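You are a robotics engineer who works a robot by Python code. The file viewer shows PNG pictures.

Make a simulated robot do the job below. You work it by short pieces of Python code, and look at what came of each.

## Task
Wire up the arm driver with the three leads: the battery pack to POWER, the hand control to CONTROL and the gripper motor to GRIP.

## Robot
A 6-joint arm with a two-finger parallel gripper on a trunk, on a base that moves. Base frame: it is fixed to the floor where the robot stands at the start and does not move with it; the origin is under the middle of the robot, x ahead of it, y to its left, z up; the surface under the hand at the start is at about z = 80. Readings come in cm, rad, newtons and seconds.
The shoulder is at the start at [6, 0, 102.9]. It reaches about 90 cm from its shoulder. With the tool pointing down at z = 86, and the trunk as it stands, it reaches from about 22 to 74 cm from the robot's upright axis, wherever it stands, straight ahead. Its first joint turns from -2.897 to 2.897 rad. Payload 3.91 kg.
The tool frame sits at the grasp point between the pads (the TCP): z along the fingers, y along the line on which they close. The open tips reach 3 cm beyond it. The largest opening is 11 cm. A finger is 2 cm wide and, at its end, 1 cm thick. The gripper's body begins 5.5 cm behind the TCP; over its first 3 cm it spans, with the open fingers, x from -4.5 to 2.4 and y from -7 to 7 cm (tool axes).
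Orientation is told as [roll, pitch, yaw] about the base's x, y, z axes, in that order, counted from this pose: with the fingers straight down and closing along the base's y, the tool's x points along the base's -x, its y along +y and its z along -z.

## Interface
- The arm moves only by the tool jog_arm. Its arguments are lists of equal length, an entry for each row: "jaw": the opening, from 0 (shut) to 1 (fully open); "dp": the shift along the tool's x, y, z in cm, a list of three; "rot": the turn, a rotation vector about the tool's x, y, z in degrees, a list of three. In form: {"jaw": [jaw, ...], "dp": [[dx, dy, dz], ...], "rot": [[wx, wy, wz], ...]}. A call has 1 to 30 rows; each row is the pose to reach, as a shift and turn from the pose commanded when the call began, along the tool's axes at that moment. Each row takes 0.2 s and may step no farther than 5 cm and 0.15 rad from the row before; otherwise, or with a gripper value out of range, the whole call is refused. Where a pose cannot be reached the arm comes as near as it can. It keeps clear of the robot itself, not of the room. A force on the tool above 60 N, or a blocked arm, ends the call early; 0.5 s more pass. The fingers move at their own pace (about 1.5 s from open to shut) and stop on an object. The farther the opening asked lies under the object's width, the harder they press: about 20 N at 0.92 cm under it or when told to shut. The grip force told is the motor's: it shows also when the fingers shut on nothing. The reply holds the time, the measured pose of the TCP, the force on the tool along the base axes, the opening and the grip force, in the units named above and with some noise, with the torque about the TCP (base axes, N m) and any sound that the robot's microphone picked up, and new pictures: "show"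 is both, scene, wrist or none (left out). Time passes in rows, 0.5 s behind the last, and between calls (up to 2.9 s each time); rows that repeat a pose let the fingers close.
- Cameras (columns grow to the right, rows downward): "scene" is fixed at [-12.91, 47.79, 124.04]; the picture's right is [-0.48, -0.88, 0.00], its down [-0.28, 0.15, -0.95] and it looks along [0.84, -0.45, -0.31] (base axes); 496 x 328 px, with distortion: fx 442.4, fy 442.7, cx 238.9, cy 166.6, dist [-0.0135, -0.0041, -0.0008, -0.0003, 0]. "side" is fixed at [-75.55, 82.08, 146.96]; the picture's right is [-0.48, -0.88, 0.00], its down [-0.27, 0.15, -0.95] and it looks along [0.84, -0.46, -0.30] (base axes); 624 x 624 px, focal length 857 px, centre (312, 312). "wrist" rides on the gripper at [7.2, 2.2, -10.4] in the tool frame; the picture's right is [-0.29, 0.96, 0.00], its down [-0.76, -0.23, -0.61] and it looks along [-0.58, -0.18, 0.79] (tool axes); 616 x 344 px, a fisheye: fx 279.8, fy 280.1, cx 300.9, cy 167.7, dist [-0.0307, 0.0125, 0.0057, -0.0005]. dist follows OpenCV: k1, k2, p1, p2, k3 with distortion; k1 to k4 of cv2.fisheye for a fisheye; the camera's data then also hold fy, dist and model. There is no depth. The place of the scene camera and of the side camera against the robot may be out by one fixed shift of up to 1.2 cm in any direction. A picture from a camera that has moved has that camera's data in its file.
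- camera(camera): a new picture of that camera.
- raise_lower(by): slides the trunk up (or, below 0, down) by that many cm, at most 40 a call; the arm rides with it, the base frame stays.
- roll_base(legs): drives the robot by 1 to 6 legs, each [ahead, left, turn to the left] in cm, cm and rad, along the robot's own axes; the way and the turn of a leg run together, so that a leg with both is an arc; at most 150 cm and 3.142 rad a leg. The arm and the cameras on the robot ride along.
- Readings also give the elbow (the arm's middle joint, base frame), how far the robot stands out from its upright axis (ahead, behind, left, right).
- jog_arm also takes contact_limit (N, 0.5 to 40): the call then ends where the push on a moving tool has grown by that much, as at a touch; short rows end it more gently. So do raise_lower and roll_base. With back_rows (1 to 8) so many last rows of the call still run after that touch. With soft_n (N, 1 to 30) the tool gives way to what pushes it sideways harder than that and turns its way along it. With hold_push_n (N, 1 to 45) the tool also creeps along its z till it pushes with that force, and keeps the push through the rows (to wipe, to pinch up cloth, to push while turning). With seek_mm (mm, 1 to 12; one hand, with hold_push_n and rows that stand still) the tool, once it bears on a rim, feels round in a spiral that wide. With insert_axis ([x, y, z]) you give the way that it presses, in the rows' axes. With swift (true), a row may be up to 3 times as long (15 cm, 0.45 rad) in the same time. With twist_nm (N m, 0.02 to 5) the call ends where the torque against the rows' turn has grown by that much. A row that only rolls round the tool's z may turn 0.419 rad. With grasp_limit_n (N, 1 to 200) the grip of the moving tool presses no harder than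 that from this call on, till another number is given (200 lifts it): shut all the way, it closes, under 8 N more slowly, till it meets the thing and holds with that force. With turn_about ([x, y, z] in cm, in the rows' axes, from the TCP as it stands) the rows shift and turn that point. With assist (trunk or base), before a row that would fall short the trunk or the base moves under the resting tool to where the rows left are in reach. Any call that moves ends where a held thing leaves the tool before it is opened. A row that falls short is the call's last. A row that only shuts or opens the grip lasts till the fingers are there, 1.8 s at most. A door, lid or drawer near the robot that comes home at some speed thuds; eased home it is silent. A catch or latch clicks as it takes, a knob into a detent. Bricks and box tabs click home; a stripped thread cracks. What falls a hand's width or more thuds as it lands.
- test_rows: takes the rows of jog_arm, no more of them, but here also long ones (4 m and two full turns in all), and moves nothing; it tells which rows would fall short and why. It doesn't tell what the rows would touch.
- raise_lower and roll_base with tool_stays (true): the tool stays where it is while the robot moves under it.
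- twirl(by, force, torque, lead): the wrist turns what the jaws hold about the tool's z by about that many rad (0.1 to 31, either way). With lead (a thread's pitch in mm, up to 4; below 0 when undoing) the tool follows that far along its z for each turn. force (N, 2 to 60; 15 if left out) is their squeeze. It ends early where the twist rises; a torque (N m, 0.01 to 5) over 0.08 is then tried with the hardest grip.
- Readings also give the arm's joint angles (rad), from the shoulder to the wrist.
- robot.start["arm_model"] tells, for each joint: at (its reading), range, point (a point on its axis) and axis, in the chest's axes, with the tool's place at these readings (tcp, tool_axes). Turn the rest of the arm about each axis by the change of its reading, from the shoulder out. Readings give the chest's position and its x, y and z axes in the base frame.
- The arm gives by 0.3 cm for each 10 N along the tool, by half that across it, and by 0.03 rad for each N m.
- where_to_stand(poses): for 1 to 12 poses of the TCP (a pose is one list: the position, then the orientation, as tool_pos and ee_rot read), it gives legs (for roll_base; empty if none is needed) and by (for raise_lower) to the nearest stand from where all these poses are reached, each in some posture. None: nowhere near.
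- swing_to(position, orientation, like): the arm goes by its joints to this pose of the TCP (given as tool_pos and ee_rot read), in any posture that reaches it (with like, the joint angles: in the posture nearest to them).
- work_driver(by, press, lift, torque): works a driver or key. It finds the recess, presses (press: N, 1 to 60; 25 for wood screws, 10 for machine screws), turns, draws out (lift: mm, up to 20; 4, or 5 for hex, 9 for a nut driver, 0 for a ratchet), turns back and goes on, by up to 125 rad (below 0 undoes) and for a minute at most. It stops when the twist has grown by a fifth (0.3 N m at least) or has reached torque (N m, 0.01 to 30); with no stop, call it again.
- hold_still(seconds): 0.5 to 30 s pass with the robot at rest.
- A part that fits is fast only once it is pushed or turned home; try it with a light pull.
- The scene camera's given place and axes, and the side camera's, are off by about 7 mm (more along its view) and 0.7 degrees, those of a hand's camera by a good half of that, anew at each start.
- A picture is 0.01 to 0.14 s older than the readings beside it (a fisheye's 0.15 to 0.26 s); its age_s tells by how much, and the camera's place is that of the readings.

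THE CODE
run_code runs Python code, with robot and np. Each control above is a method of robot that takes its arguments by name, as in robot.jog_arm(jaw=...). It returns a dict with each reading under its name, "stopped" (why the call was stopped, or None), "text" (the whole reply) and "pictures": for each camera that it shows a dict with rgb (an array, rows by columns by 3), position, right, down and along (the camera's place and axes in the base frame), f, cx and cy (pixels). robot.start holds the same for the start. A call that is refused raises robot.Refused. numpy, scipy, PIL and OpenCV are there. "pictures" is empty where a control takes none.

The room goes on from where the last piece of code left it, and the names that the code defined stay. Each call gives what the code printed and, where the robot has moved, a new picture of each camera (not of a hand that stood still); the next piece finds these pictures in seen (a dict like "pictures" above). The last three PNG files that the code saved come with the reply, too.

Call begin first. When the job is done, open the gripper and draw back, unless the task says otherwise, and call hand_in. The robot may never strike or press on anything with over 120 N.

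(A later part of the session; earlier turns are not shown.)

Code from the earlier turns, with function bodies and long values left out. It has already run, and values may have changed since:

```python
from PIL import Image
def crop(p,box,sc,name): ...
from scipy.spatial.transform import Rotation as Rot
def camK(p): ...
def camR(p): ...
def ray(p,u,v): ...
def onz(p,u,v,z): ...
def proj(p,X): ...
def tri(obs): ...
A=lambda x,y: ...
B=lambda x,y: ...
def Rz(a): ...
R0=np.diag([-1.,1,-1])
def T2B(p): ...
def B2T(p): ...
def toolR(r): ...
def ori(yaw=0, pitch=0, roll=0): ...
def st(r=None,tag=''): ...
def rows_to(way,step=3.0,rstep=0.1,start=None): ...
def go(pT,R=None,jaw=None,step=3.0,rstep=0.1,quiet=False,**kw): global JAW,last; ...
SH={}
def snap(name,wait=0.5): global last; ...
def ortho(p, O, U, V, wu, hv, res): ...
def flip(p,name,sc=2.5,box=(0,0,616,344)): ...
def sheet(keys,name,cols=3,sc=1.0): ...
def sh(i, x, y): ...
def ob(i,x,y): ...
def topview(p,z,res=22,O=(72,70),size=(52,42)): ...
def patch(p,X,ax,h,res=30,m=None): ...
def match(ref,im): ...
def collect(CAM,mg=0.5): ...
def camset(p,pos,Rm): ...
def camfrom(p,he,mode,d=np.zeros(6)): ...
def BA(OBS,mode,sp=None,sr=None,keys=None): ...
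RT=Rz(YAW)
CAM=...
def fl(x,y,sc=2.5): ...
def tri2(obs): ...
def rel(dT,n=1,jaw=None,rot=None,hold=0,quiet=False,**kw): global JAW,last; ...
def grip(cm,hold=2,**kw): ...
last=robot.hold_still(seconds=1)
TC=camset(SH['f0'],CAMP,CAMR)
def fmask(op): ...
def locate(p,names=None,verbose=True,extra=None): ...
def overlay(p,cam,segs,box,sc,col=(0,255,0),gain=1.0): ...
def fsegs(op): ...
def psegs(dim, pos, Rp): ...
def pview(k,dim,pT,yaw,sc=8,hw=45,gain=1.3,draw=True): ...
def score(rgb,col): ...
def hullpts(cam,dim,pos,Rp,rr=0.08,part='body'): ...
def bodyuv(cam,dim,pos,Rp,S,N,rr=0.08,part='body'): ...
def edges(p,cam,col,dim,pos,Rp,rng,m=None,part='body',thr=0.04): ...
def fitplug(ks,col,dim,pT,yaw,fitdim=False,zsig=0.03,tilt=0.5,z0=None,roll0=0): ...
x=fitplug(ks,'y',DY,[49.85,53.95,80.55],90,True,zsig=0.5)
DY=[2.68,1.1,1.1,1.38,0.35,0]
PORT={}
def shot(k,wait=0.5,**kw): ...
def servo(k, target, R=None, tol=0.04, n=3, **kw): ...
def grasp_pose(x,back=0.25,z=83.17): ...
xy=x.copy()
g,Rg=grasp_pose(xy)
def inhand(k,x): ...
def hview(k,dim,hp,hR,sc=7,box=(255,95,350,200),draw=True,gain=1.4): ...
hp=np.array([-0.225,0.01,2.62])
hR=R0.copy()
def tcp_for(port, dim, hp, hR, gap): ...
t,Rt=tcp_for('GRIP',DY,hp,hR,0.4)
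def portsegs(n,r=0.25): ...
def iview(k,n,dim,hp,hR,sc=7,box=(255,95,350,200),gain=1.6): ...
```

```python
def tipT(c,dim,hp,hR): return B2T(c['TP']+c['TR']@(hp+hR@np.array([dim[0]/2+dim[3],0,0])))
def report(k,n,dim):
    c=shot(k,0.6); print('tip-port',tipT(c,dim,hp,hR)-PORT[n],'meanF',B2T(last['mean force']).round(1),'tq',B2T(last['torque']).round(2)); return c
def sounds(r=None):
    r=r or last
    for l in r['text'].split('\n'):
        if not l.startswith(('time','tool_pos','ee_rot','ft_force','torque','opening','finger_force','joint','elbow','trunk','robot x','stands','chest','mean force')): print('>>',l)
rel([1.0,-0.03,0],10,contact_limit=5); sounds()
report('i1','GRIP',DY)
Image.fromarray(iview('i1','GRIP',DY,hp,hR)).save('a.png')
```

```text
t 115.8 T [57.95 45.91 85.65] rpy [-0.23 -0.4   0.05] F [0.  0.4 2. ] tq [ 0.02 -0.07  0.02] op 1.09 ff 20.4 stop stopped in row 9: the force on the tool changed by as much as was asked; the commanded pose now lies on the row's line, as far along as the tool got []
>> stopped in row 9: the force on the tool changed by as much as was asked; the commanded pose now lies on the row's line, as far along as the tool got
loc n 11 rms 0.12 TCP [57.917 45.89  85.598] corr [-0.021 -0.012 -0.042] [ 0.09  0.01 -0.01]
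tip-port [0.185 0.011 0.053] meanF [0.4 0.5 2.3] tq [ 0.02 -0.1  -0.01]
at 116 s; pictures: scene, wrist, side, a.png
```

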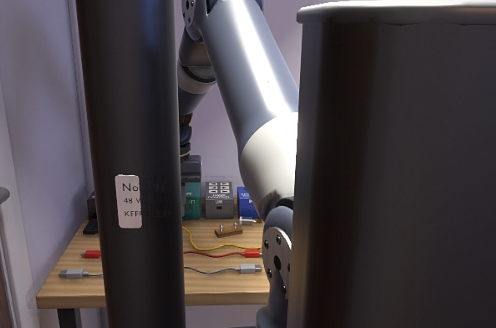

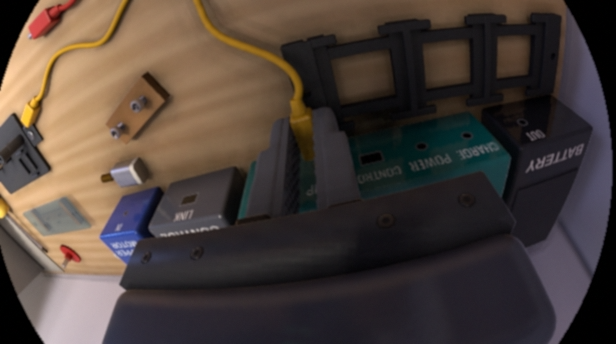

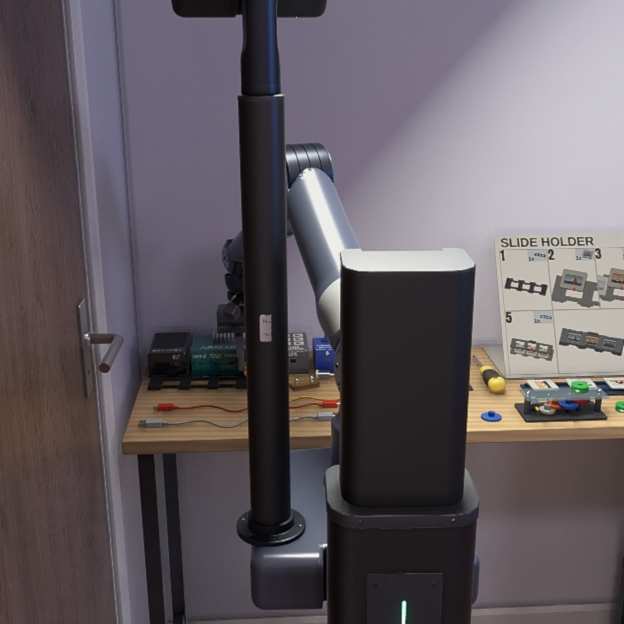

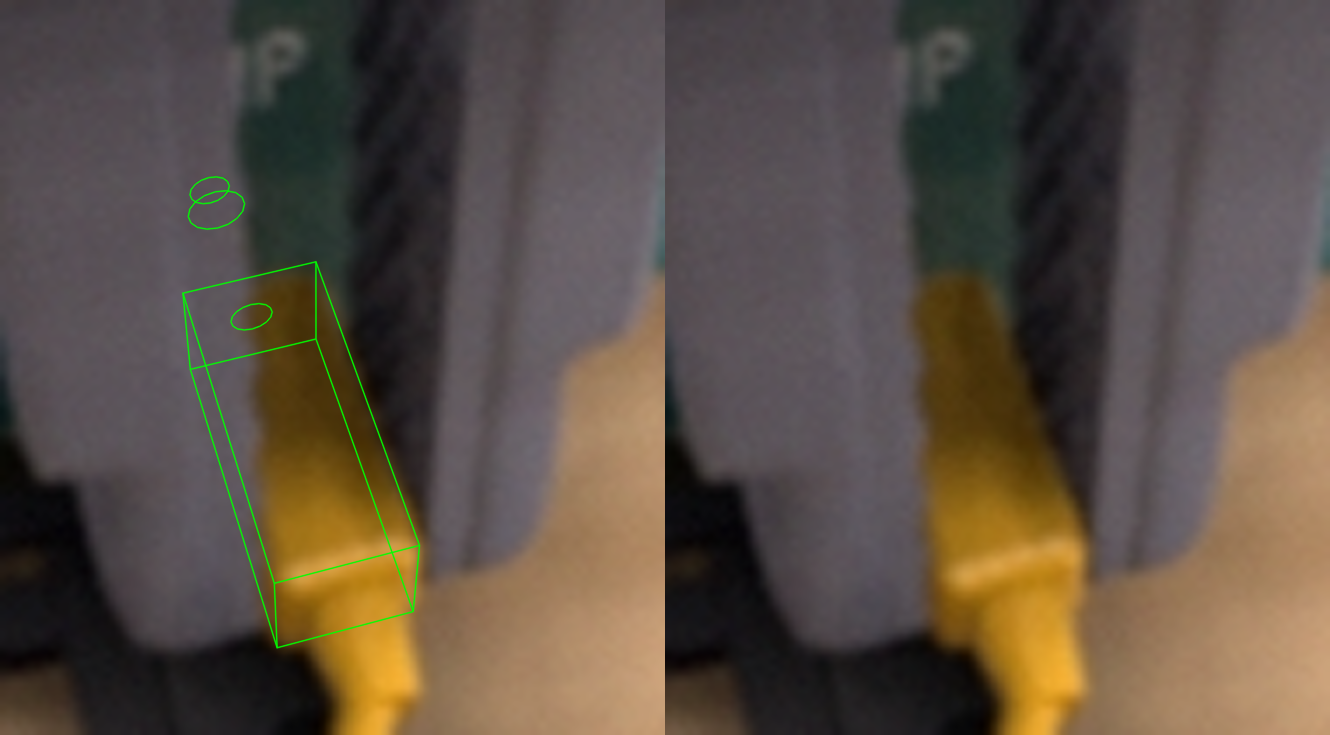

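```python
rel([0,0.01,0.07],1,hold=2); print(B2T(last['mean force']))
rel([0.6,0,0],6,contact_limit=8); sounds()
report('i2','GRIP',DY)
Image.fromarray(iview('i2','GRIP',DY,hp,hR)).save('a.png')
```

```text
t 117.0 T [57.94 45.9  85.64] rpy [-0.23 -0.4   0.05] F [-0.3  1.2  1.7] tq [-0.01 -0.09  0.03] op 1.09 ff 20.2 stop None []
[0.376 0.141 2.87 ]
 t 118.6 T [58.45 45.94 85.62] rpy [-0.29  0.   -0.12] F [-2.6 -0.8  0.8] tq [-0.01  0.02 -0.04] op 1.09 ff 19.9 stop None []
loc n 11 rms 0.14 TCP [58.407 45.911 85.627] corr [-0.042 -0.029  0.007] [ 0.03 -0.01  0.05]
tip-port [0.657 0.021 0.062] meanF [-3.  -0.8  1.6] tq [ 0.    0.   -0.03]
at 119 s; pictures: scene, wrist, side, a.png
```

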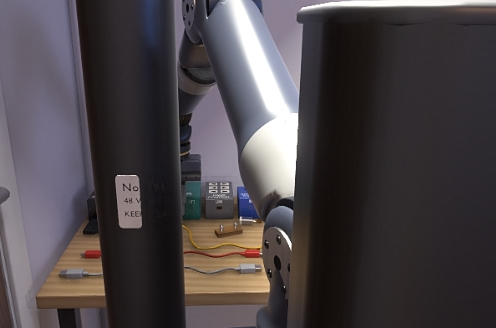

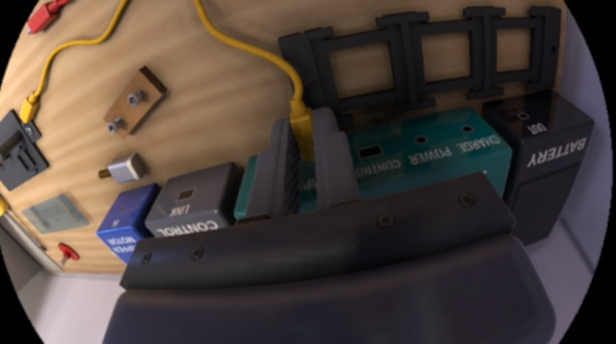

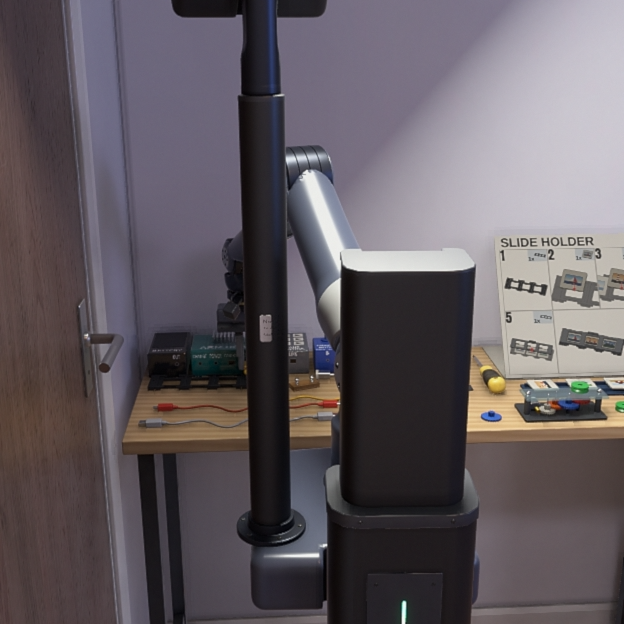

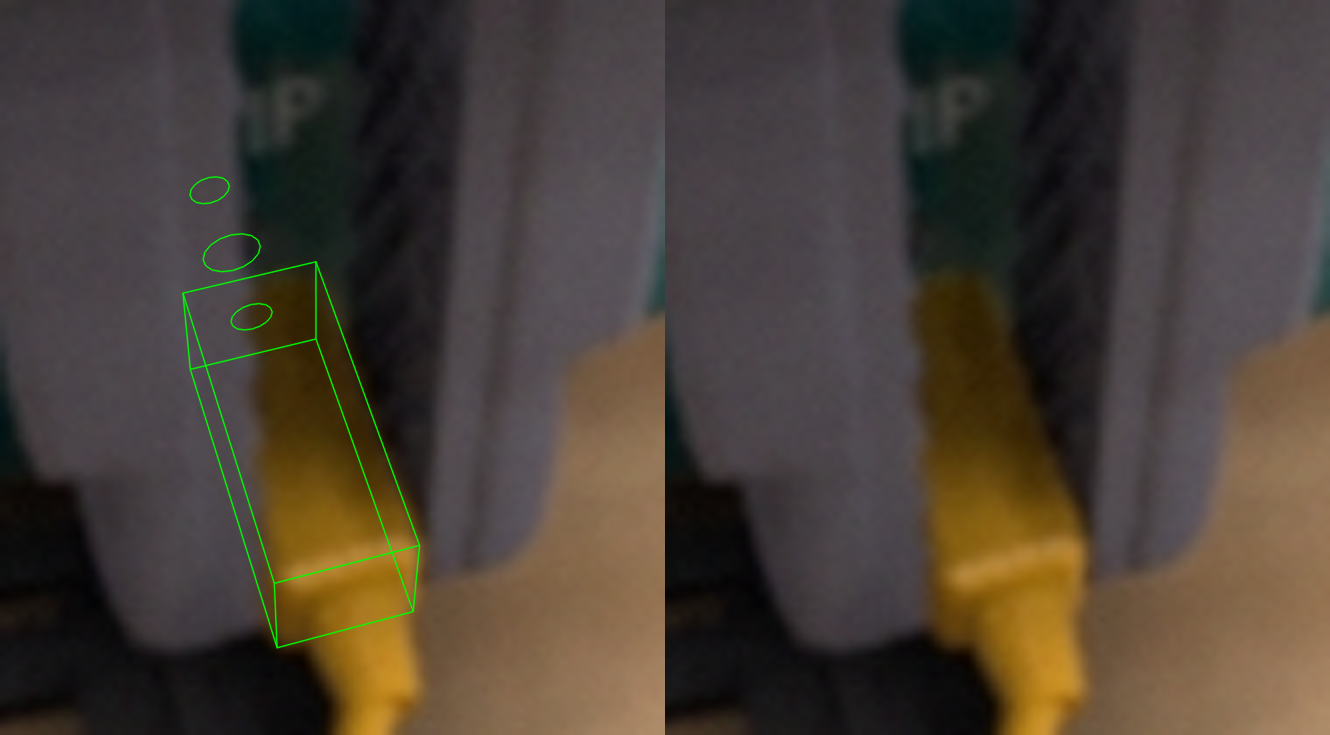

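```python
def push(n,dim,fmax=14,step=0.2,nmax=8,k='ip'):
    for i in range(nmax):
        rel([step,0,0],2,hold=2,quiet=True); sounds()
        c=report(k,n,dim); F=B2T(last['mean force'])
        if -F[0]>fmax or abs(F[1])>10 or abs(F[2])>10: break
        if tipT(c,dim,hp,hR)[0]-PORT[n][0]>dim[3]+0.2: break
push('GRIP',DY,fmax=12)
Image.fromarray(iview('ip','GRIP',DY,hp,hR)).save('a.png')
```

```text
loc n 12 rms 0.14 TCP [58.507 45.895 85.638] corr [ 0.048 -0.072  0.108] [ 0.05 -0.01  0.04]
tip-port [0.749 0.013 0.065] meanF [-5.2  1.   2.1] tq [0.05 0.06 0.04]
loc n 12 rms 0.12 TCP [58.573 45.893 85.645] corr [0.036 0.023 0.015] [ 0.04 -0.    0.05]
tip-port [0.81  0.012 0.065] meanF [-6.9  1.1  2.6] tq [0.04 0.07 0.03]
loc n 12 rms 0.14 TCP [58.694 45.89  85.648] corr [-0.038 -0.081  0.058] [-0.02 -0.    0.07]
tip-port [0.929 0.01  0.065] meanF [-10.2   1.2   4.6] tq [0.04 0.16 0.07]
>> heard: snap
loc n 12 rms 0.12 TCP [59.07  45.893 85.64 ] corr [ 0.07  -0.048  0.06 ] [-0.02 -0.   -0.02]
tip-port [1.309 0.011 0.064] meanF [-8.4  0.8  3.7] tq [-0.02  0.14  0.03]
loc n 11 rms 0.16 TCP [59.115 45.891 85.644] corr [-0.021  0.031  0.174] [ 0.   -0.01  0.05]
tip-port [1.347 0.011 0.059] meanF [-10.5   0.5   4.2] tq [0.04 0.15 0.04]
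loc n 12 rms 0.16 TCP [59.132 45.904 85.655] corr [-0.023  0.036  0.175] [ 0.07 -0.01  0.05]
tip-port [1.348 0.014 0.053] meanF [-15.8  -0.7   5.3] tq [-0.02  0.18  0.01]
at 128 s; pictures: scene, wrist, side, a.png
```

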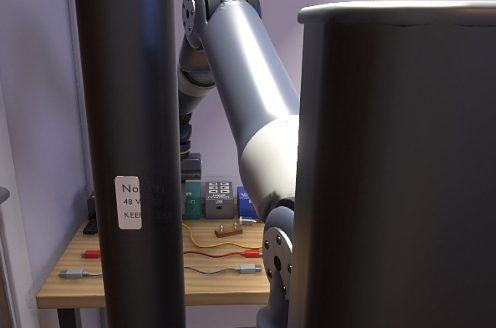

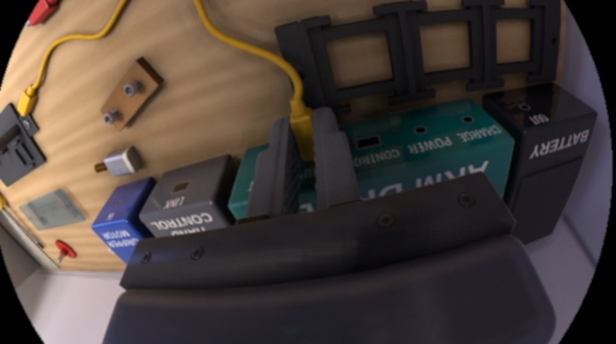

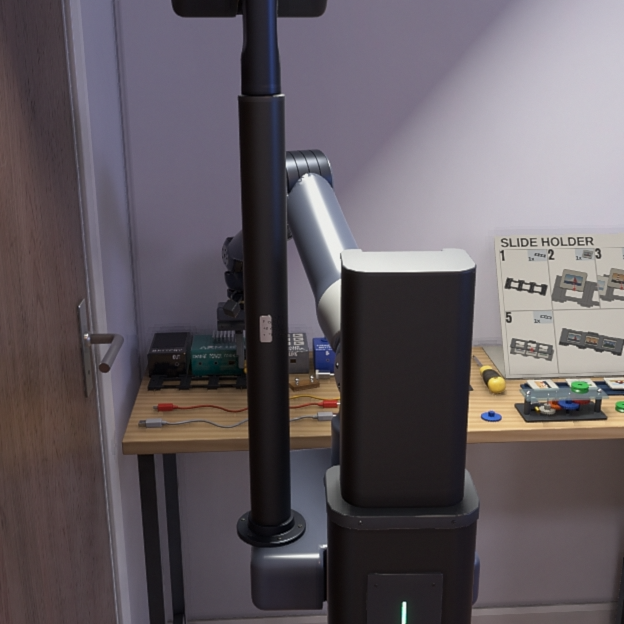

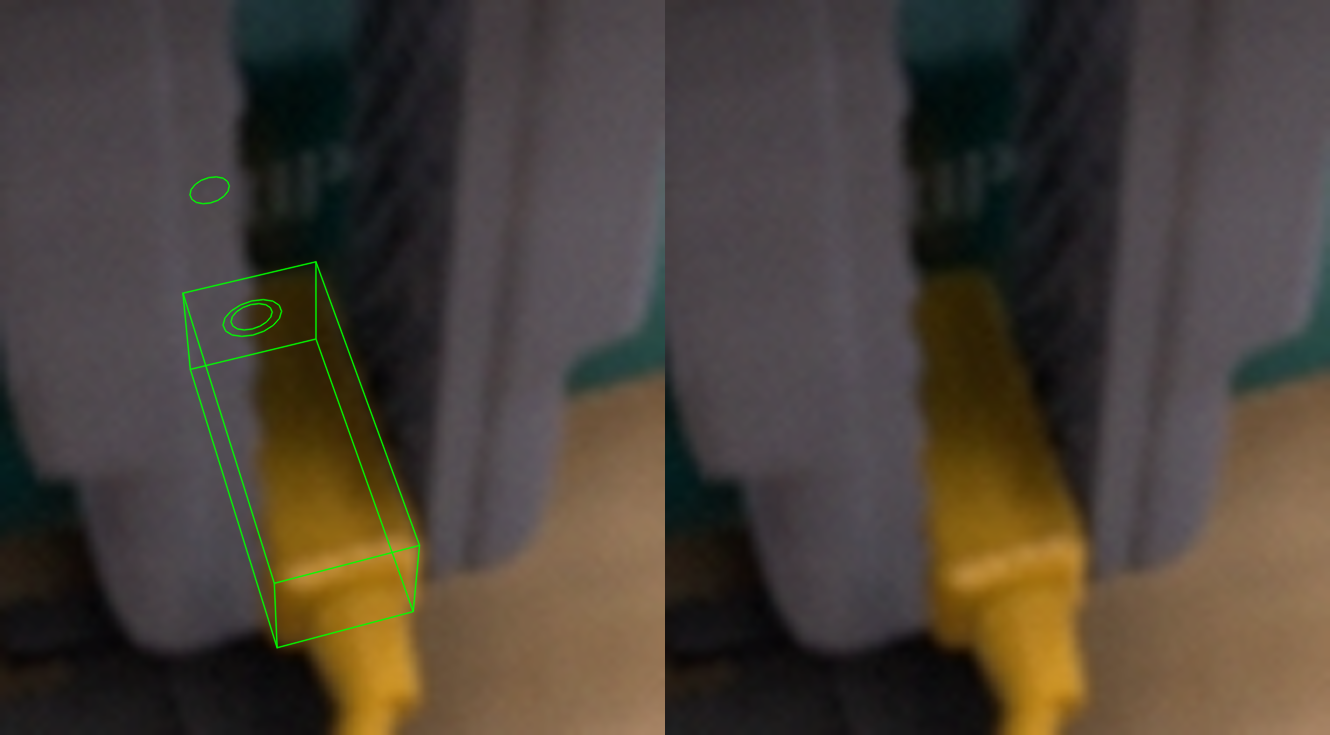

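```python
def unload(n,dim,pull=2.0):
    for i in range(6):
        F=B2T(last['mean force'])
        if F[0]>pull-0.8: break
        d=np.array([max(-0.35,(F[0]-pull)/35),F[1]/80,F[2]/120*(i>0)])
        rel(d,2,hold=2,quiet=True); sounds(); report('u',n,dim)
unload('GRIP',DY)
rel([0.06,0,0],1,hold=1,quiet=True)
grip(2.0,hold=3); sounds(); shot('r0')
rel([0,0,4],6,contact_limit=5); shot('r1')
flip(SH['r1'],'a.png',2.5)
```

```text
loc n 11 rms 0.16 TCP [59.117 45.894 85.642] corr [-0.019  0.033  0.172] [ 0.05 -0.01 -0.01]
tip-port [1.349 0.013 0.057] meanF [-9.2  0.7  3.6] tq [ 0.01  0.16 -0.02]
loc n 12 rms 0.14 TCP [59.093 45.888 85.62 ] corr [-0.02   0.027  0.17 ] [0.12 0.01 0.  ]
tip-port [1.348 0.011 0.06 ] meanF [ 0.6  0.8 -0.2] tq [0.01 0.02 0.04]
loc n 12 rms 0.14 TCP [59.092 45.89  85.621] corr [-0.021  0.028  0.171] [ 0.11  0.01 -0.  ]
tip-port [1.347 0.012 0.061] meanF [ 0.6  0.1 -0.3] tq [0.01 0.06 0.04]
loc n 12 rms 0.14 TCP [59.076 45.888 85.613] corr [-0.019  0.036  0.173] [ 0.07  0.   -0.01]
tip-port [1.344 0.011 0.068] meanF [ 3.3  0.4 -0.5] tq [ 0.02 -0.02  0.  ]
 t 135.9 T [59.11 45.84 85.44] rpy [-0.11  0.34 -0.06] F [ 0.5 -0.1  0.2] tq [ 0.02 -0.   -0.01] op 2.01 ff 0.0 stop None []
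loc n 10 rms 0.13 TCP [59.098 45.876 85.608] corr [-0.015  0.037  0.168] [ 0.02 -0.01  0.1 ]
 t 138.4 T [59.01 45.94 89.59] rpy [-0.11  0.29 -0.06] F [-0.2  0.6  0.3] tq [-0.03  0.01 -0.02] op 2.01 ff 0.1 stop None []
loc n 12 rms 0.15 TCP [59.064 45.889 89.551] corr [ 0.064 -0.052  0.001] [ 0.   -0.01  0.07]
at 139 s; pictures: scene, wrist, side, a.png
```

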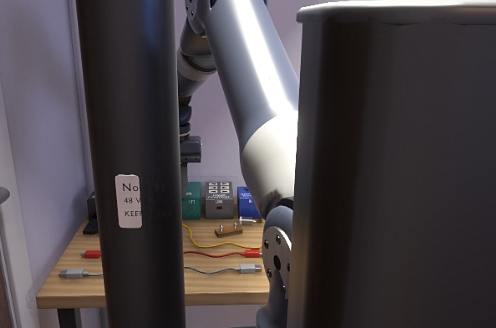

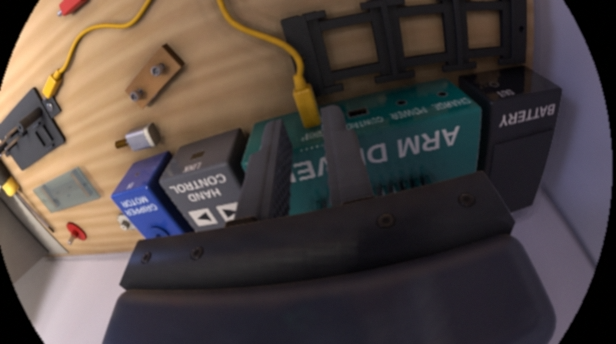

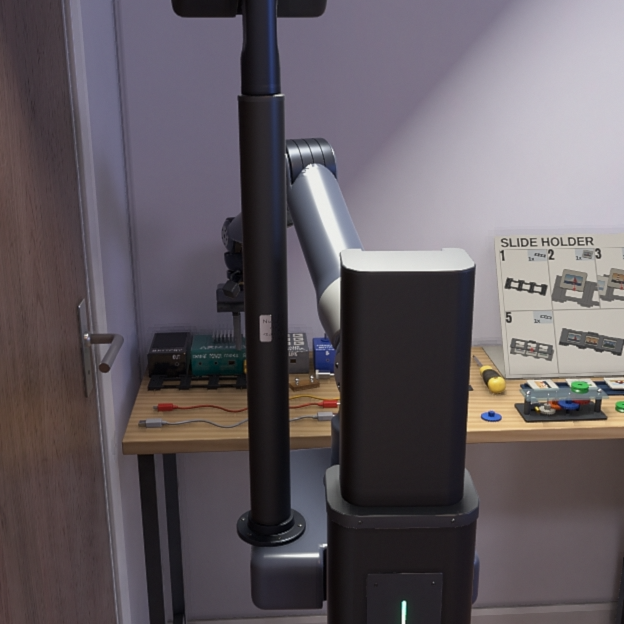

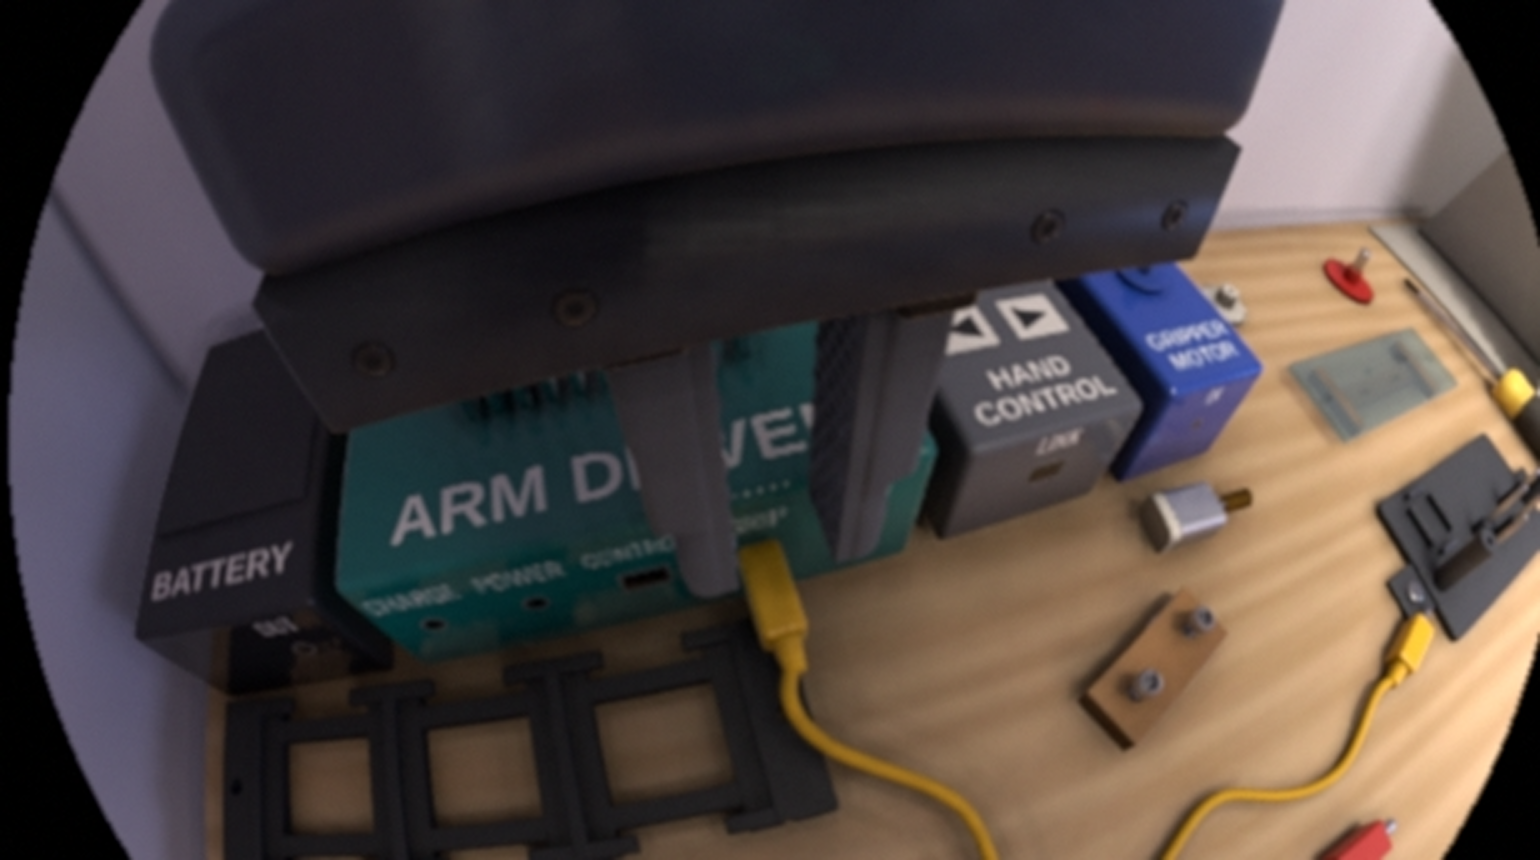

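```python
go([52,38,94],ori(0),jaw=7/11); shot('o1')
go([51,27,89],ori(-15,10)); shot('y4')
go([49.5,24,88],ori(-80)); shot('y5')
ims=[topview(CAM[k],80.5,20,(64,55),(42,28)) for k in ['o1','y4','y5']]
Image.fromarray(np.vstack([np.hstack(ims[:2]),np.hstack([ims[2],ims[2]*0])])).save('a.png')
```

```text
t 140.2 T [51.96 37.94 94.12] rpy [ 0.11 -0.34  0.05] F [ 0.6  0.5 -0.4] tq [ 0.03  0.03 -0.06] op 7.03 ff 0.1 stop None []
loc n 11 rms 0.15 TCP [51.976 37.987 94.156] corr [ 0.081 -0.11   0.016] [ 0.01 -0.01  0.01]
 t 142.7 T [51.18 26.85 88.8 ] rpy [ -0.06 -10.08 -14.67] F [-0.2 -0.1  0.1] tq [ 0.02 -0.   -0.03] op 7.03 ff 0.0 stop None []
loc n 7 rms 0.08 TCP [51.274 26.866 88.799] corr [ 0.1    0.009 -0.011] [-0.02 -0.   -0.01]
 t 146.8 T [49.49 23.97 88.02] rpy [ -0.    -0.06 -80.22] F [-0.1  0.7  0.5] tq [-0.02  0.02  0.  ] op 7.03 ff 0.1 stop None []
loc n 2 rms 0.11 TCP [49.489 24.036 87.993] corr [-0.079  0.092 -0.047] [-0.01  0.01  0.01]
at 147 s; pictures: scene, wrist, side, a.png
```

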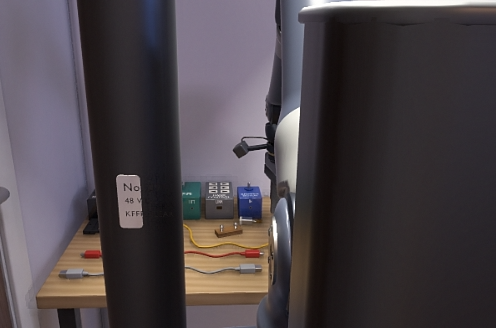

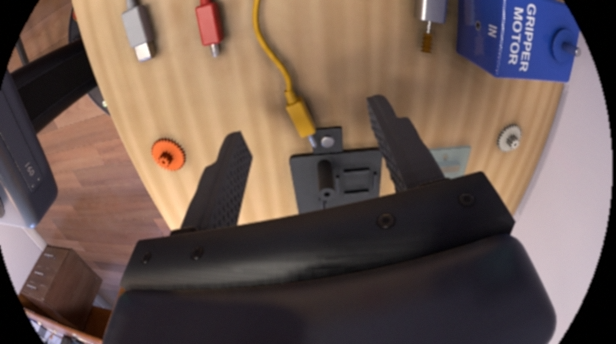

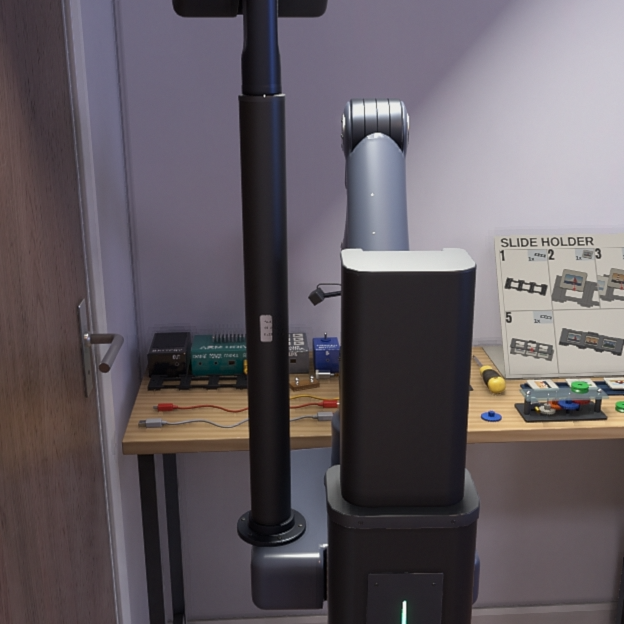

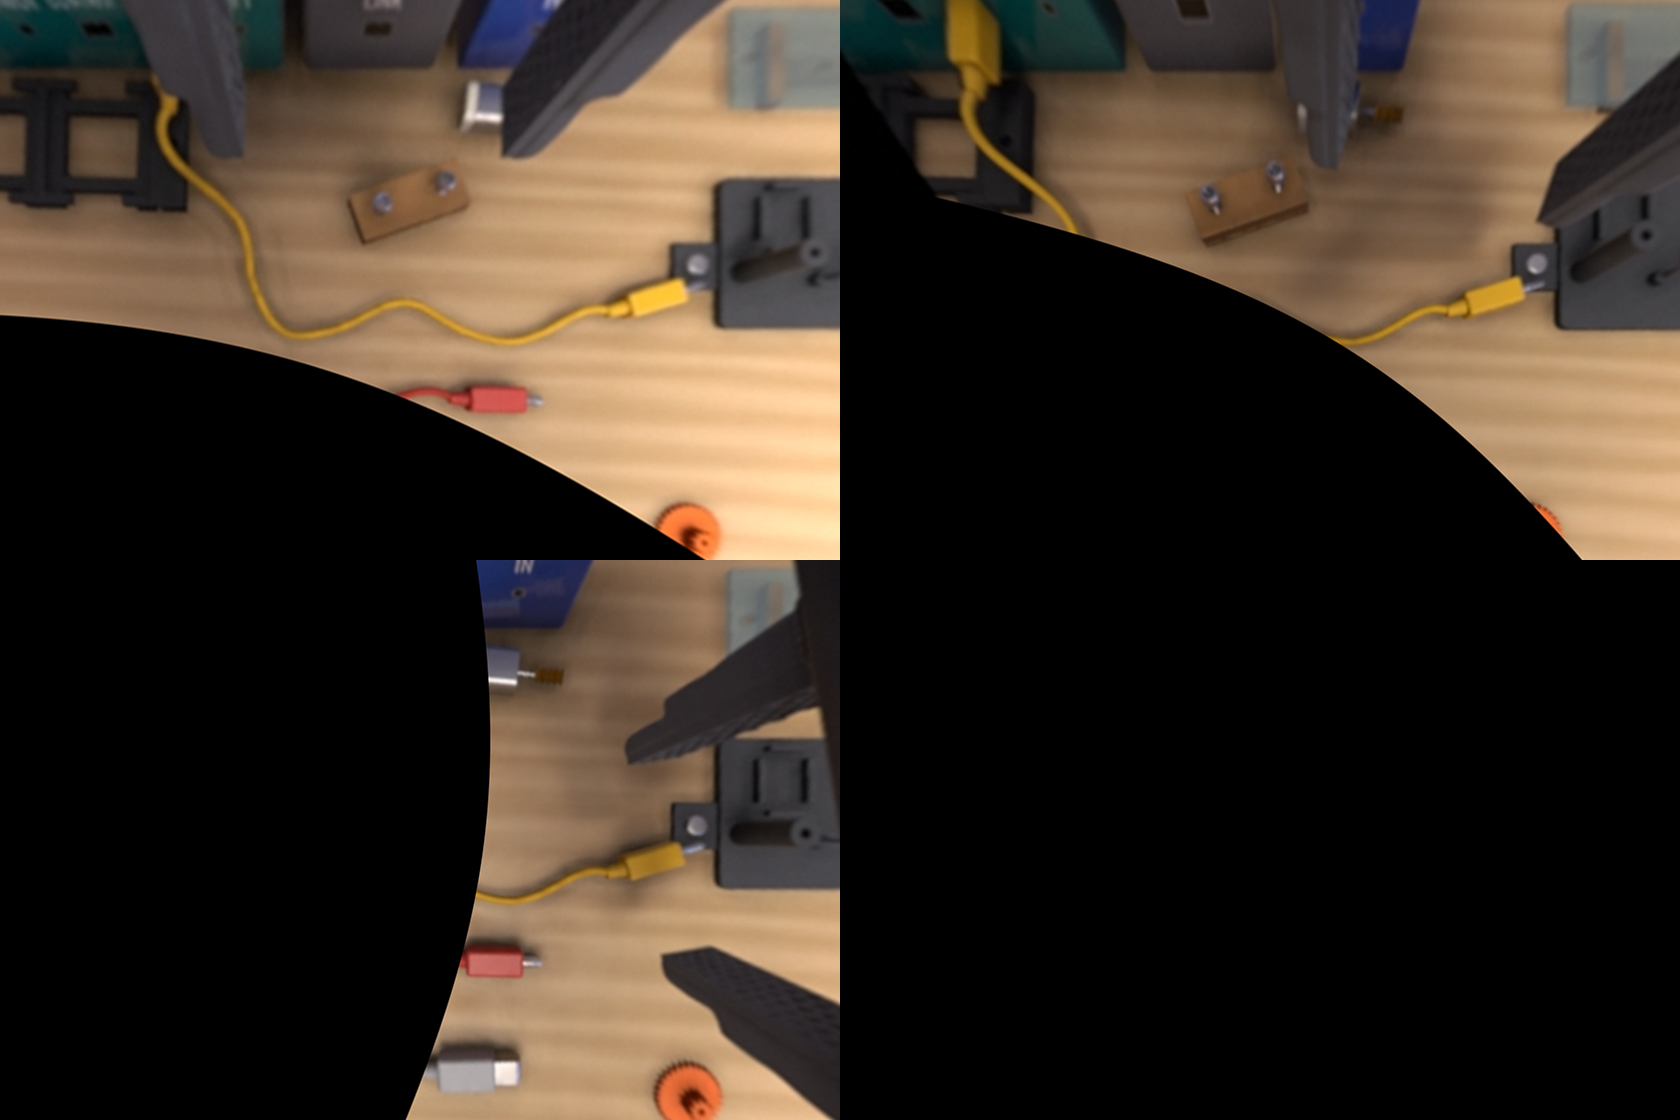

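```python
xy=fitplug(['o1','y4','y5'],'y',DY,[49.05,22.2,80.6],-70,zsig=0.3,tilt=5)
g,Rg=grasp_pose(xy,back=0.4); g[:2]+=0.06*np.array([-np.sin(np.radians(xy[3])),np.cos(np.radians(xy[3]))])
go(g+[0,0,4],Rg,jaw=2.3/11); grip(2.3); shot('g0a')
go(g+[0,0,1.7],Rg); shot('g0')
def pview3(k,dim,x,sc=6,hw=48,gain=1.3,draw=True):
    c=CAM[k]; u,v=proj(c,T2B(x[:3]))[0].astype(int); u=int(np.clip(u,hw,616-hw));v=int(np.clip(v,hw,344-hw))
    return overlay(SH[k],c,psegs(dim,T2B(x[:3]),RT@Rot.from_euler('ZYX',x[3:6],degrees=True).as_matrix()) if draw else [],(u-hw,v-hw,u+hw,v+hw),sc,gain=gain)
Image.fromarray(np.hstack([pview3(k,DY,xy,5,48) for k in ['y4','y5','g0a','g0']])).save('a.png')
```

```text
plug [48.948 22.664 80.851] ypr [-73.5   0.7  -2.8] dim [2.68  1.047 1.099] n [27, 47, 48] med px 0.21
 t 148.1 T [48.9  23.05 87.12] rpy [  0.06   0.06 -73.46] F [-0.7  1.   0.9] tq [ 0.01 -0.02  0.01] op 2.32 ff 0.1 stop None []
 t 148.8 T [48.86 23.09 87.16] rpy [ -0.06  -0.   -73.69] F [ 0.7  0.3 -0.4] tq [0.03 0.   0.01] op 2.31 ff 0.0 stop None []
loc n 3 rms 0.13 TCP [48.762 23.127 87.121] corr [-0.1    0.038 -0.039] [-0.01  0.    0.02]
 t 150.0 T [48.87 23.21 84.74] rpy [ -0.06  -0.   -73.69] F [-0.3  0.3  0.4] tq [ 0.02 -0.01 -0.02] op 2.31 ff 0.1 stop None []
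loc n 2 rms 0.06 TCP [48.858 23.17  84.793] corr [-0.003 -0.04   0.023] [-0.  0. -0.]
at 150 s; pictures: scene, wrist, side, a.png
```

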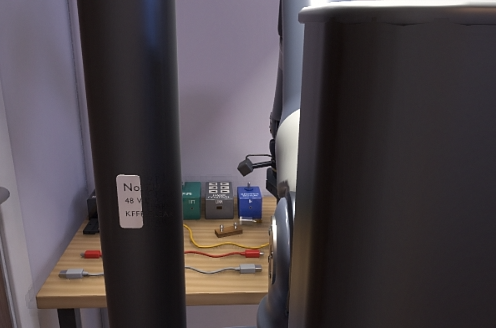

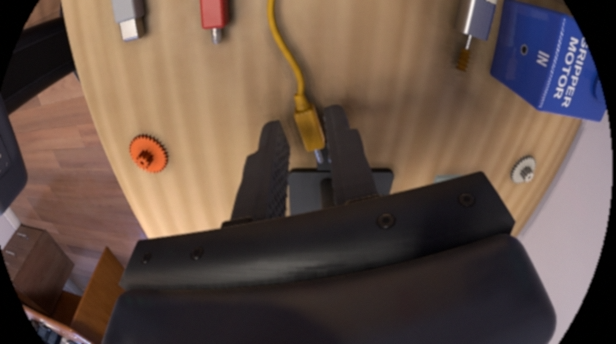

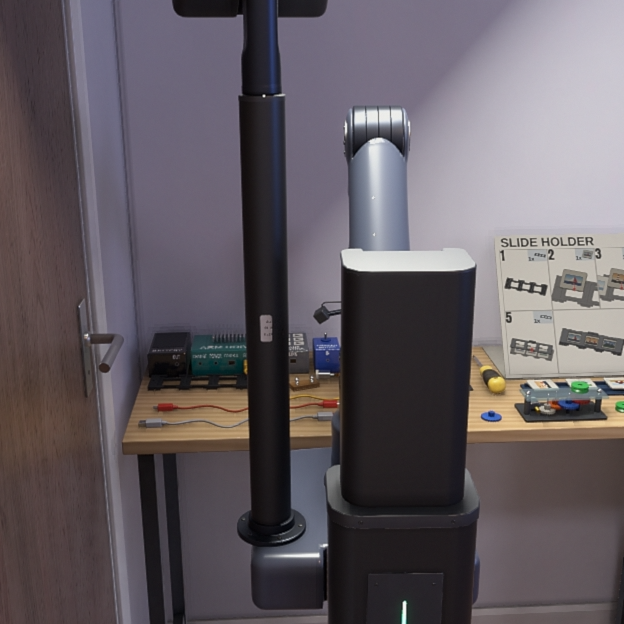

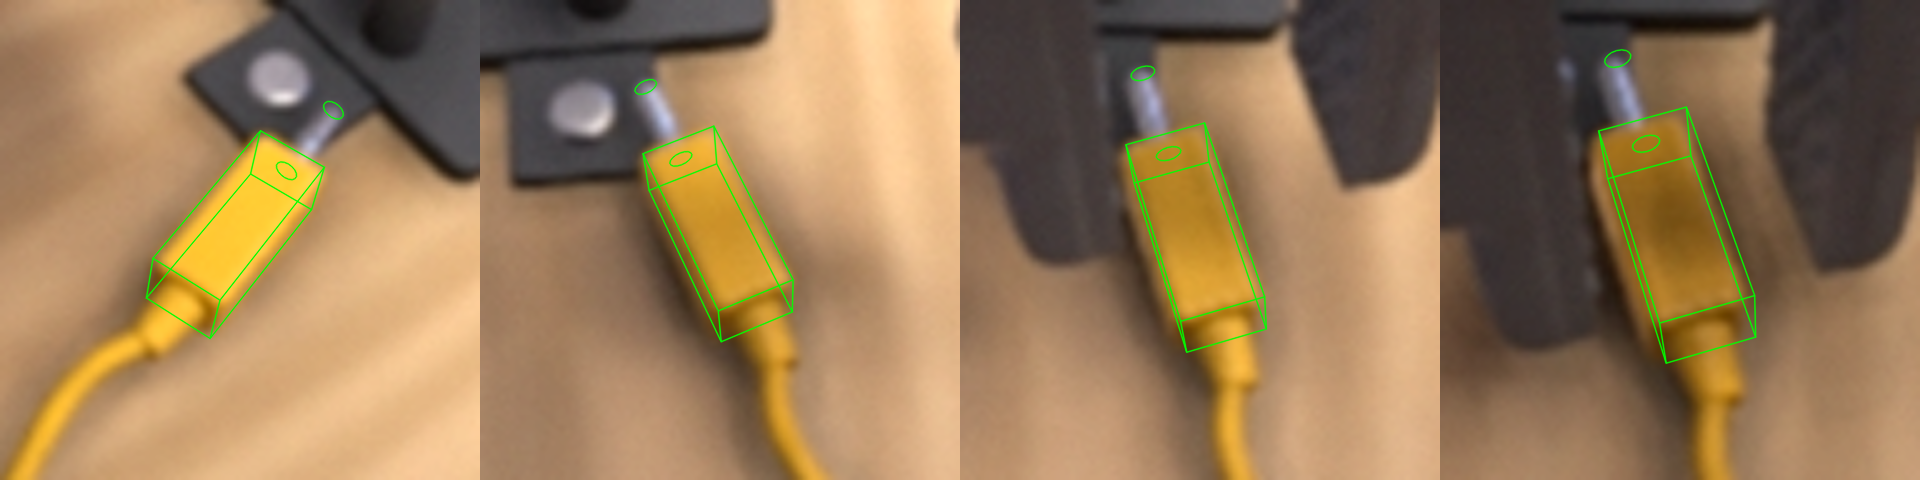

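```python
for r0 in(0,12,25):
    x_=fitplug(['y4','y5','g0a','g0'],'y',DY,[49.0,22.6,80.7],-73,zsig=0.3,tilt=20,roll0=r0)
Image.fromarray(np.vstack([np.hstack([pview3(k,DY,x_,6,40,draw=d,gain=1.1) for k in ['y4','y5','g0a','g0']]) for d in(0,1)])).save('a.png')
```

```text
plug [49.01  22.584 80.676] ypr [-73.5   1.7  -0.2] dim [2.68  1.074 1.1  ] n [46, 47, 42, 53] med px 0.31
plug [49.01  22.587 80.676] ypr [-73.6   1.1  -0.3] dim [2.68  1.073 1.1  ] n [47, 47, 42, 54] med px 0.32
plug [49.009 22.588 80.678] ypr [-73.6   1.2  -0.3] dim [2.68  1.072 1.1  ] n [46, 47, 43, 54] med px 0.31
at 150 s; pictures: a.png
```

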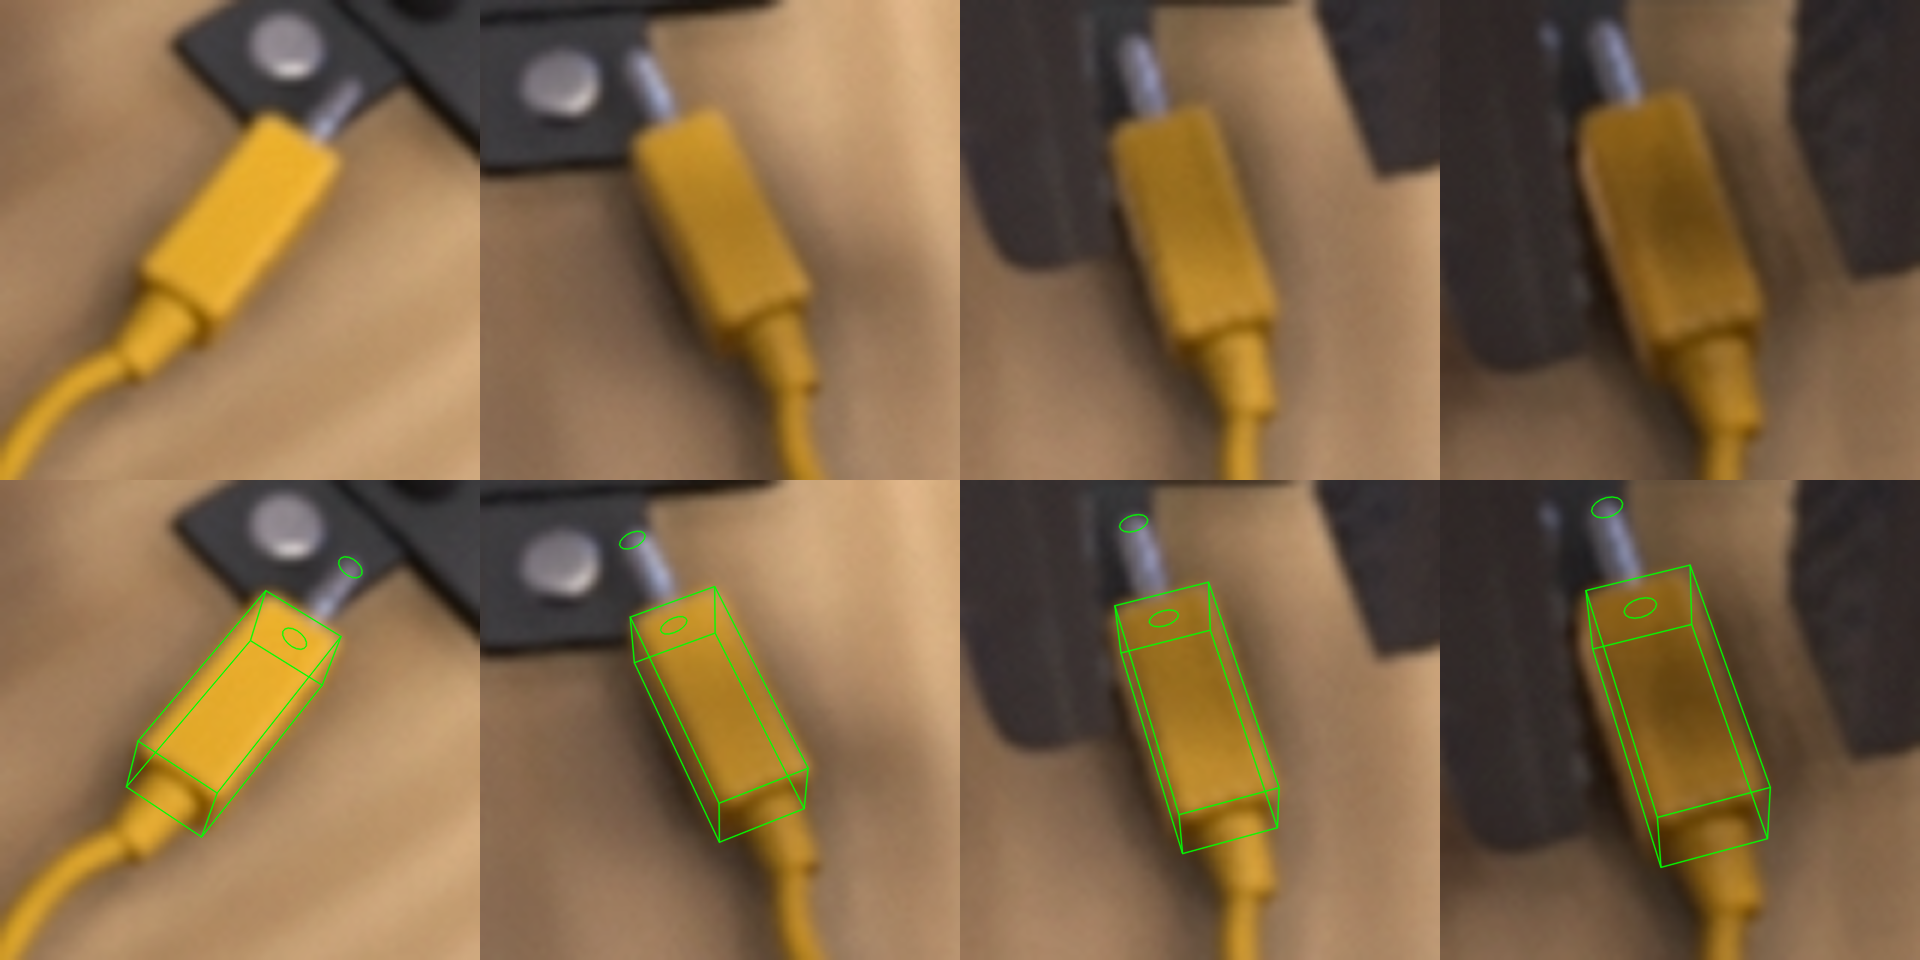

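```python
xy=x_.copy()
def grasp_pose(x,back=0.25,z=83.19):
    a=np.radians(x[3]); f=np.array([np.cos(a),np.sin(a),0]); l=np.array([-np.sin(a),np.cos(a),0])
    g=np.array(x[:3])-back*f-0.01*l; g[2]=z; return g,ori(x[3])
g,Rg=grasp_pose(xy,back=0.35)
c=CAM['g0']; e=g-B2T(c['TP']); rel([e[0],e[1],0],1,quiet=True)
rel([0,0,e[2]],8,contact_limit=4); shot('g1')
if not last['stopped']:
    grip(0,hold=3); shot('g2')
    hp2,hR2=inhand('g2',xy); print(hp2, inhand('g1',xy)[0])
    Image.fromarray(np.hstack([hview('g1',DY,*inhand('g1',xy)),hview('g2',DY,hp2,R0),hview('g2',DY,hp2,R0,draw=False)])).save('a.png')
```

```text
t 153.0 T [48.77 22.68 83.26] rpy [ -0.06  -0.   -73.69] F [-0.5  0.2  0.3] tq [ 0.02  0.03 -0.01] op 2.31 ff 0.1 stop None []
few landmarks ['IN']
 t 154.9 T [48.76 22.7  83.29] rpy [  0.     0.23 -73.29] F [-0.8  1.3  0.2] tq [0.01 0.02 0.  ] op 1.09 ff 20.3 stop None []
few landmarks ['IN']
[-0.19   0.211  2.611] [-0.177  0.154  2.552]
at 155 s; pictures: scene, wrist, side, a.png
```

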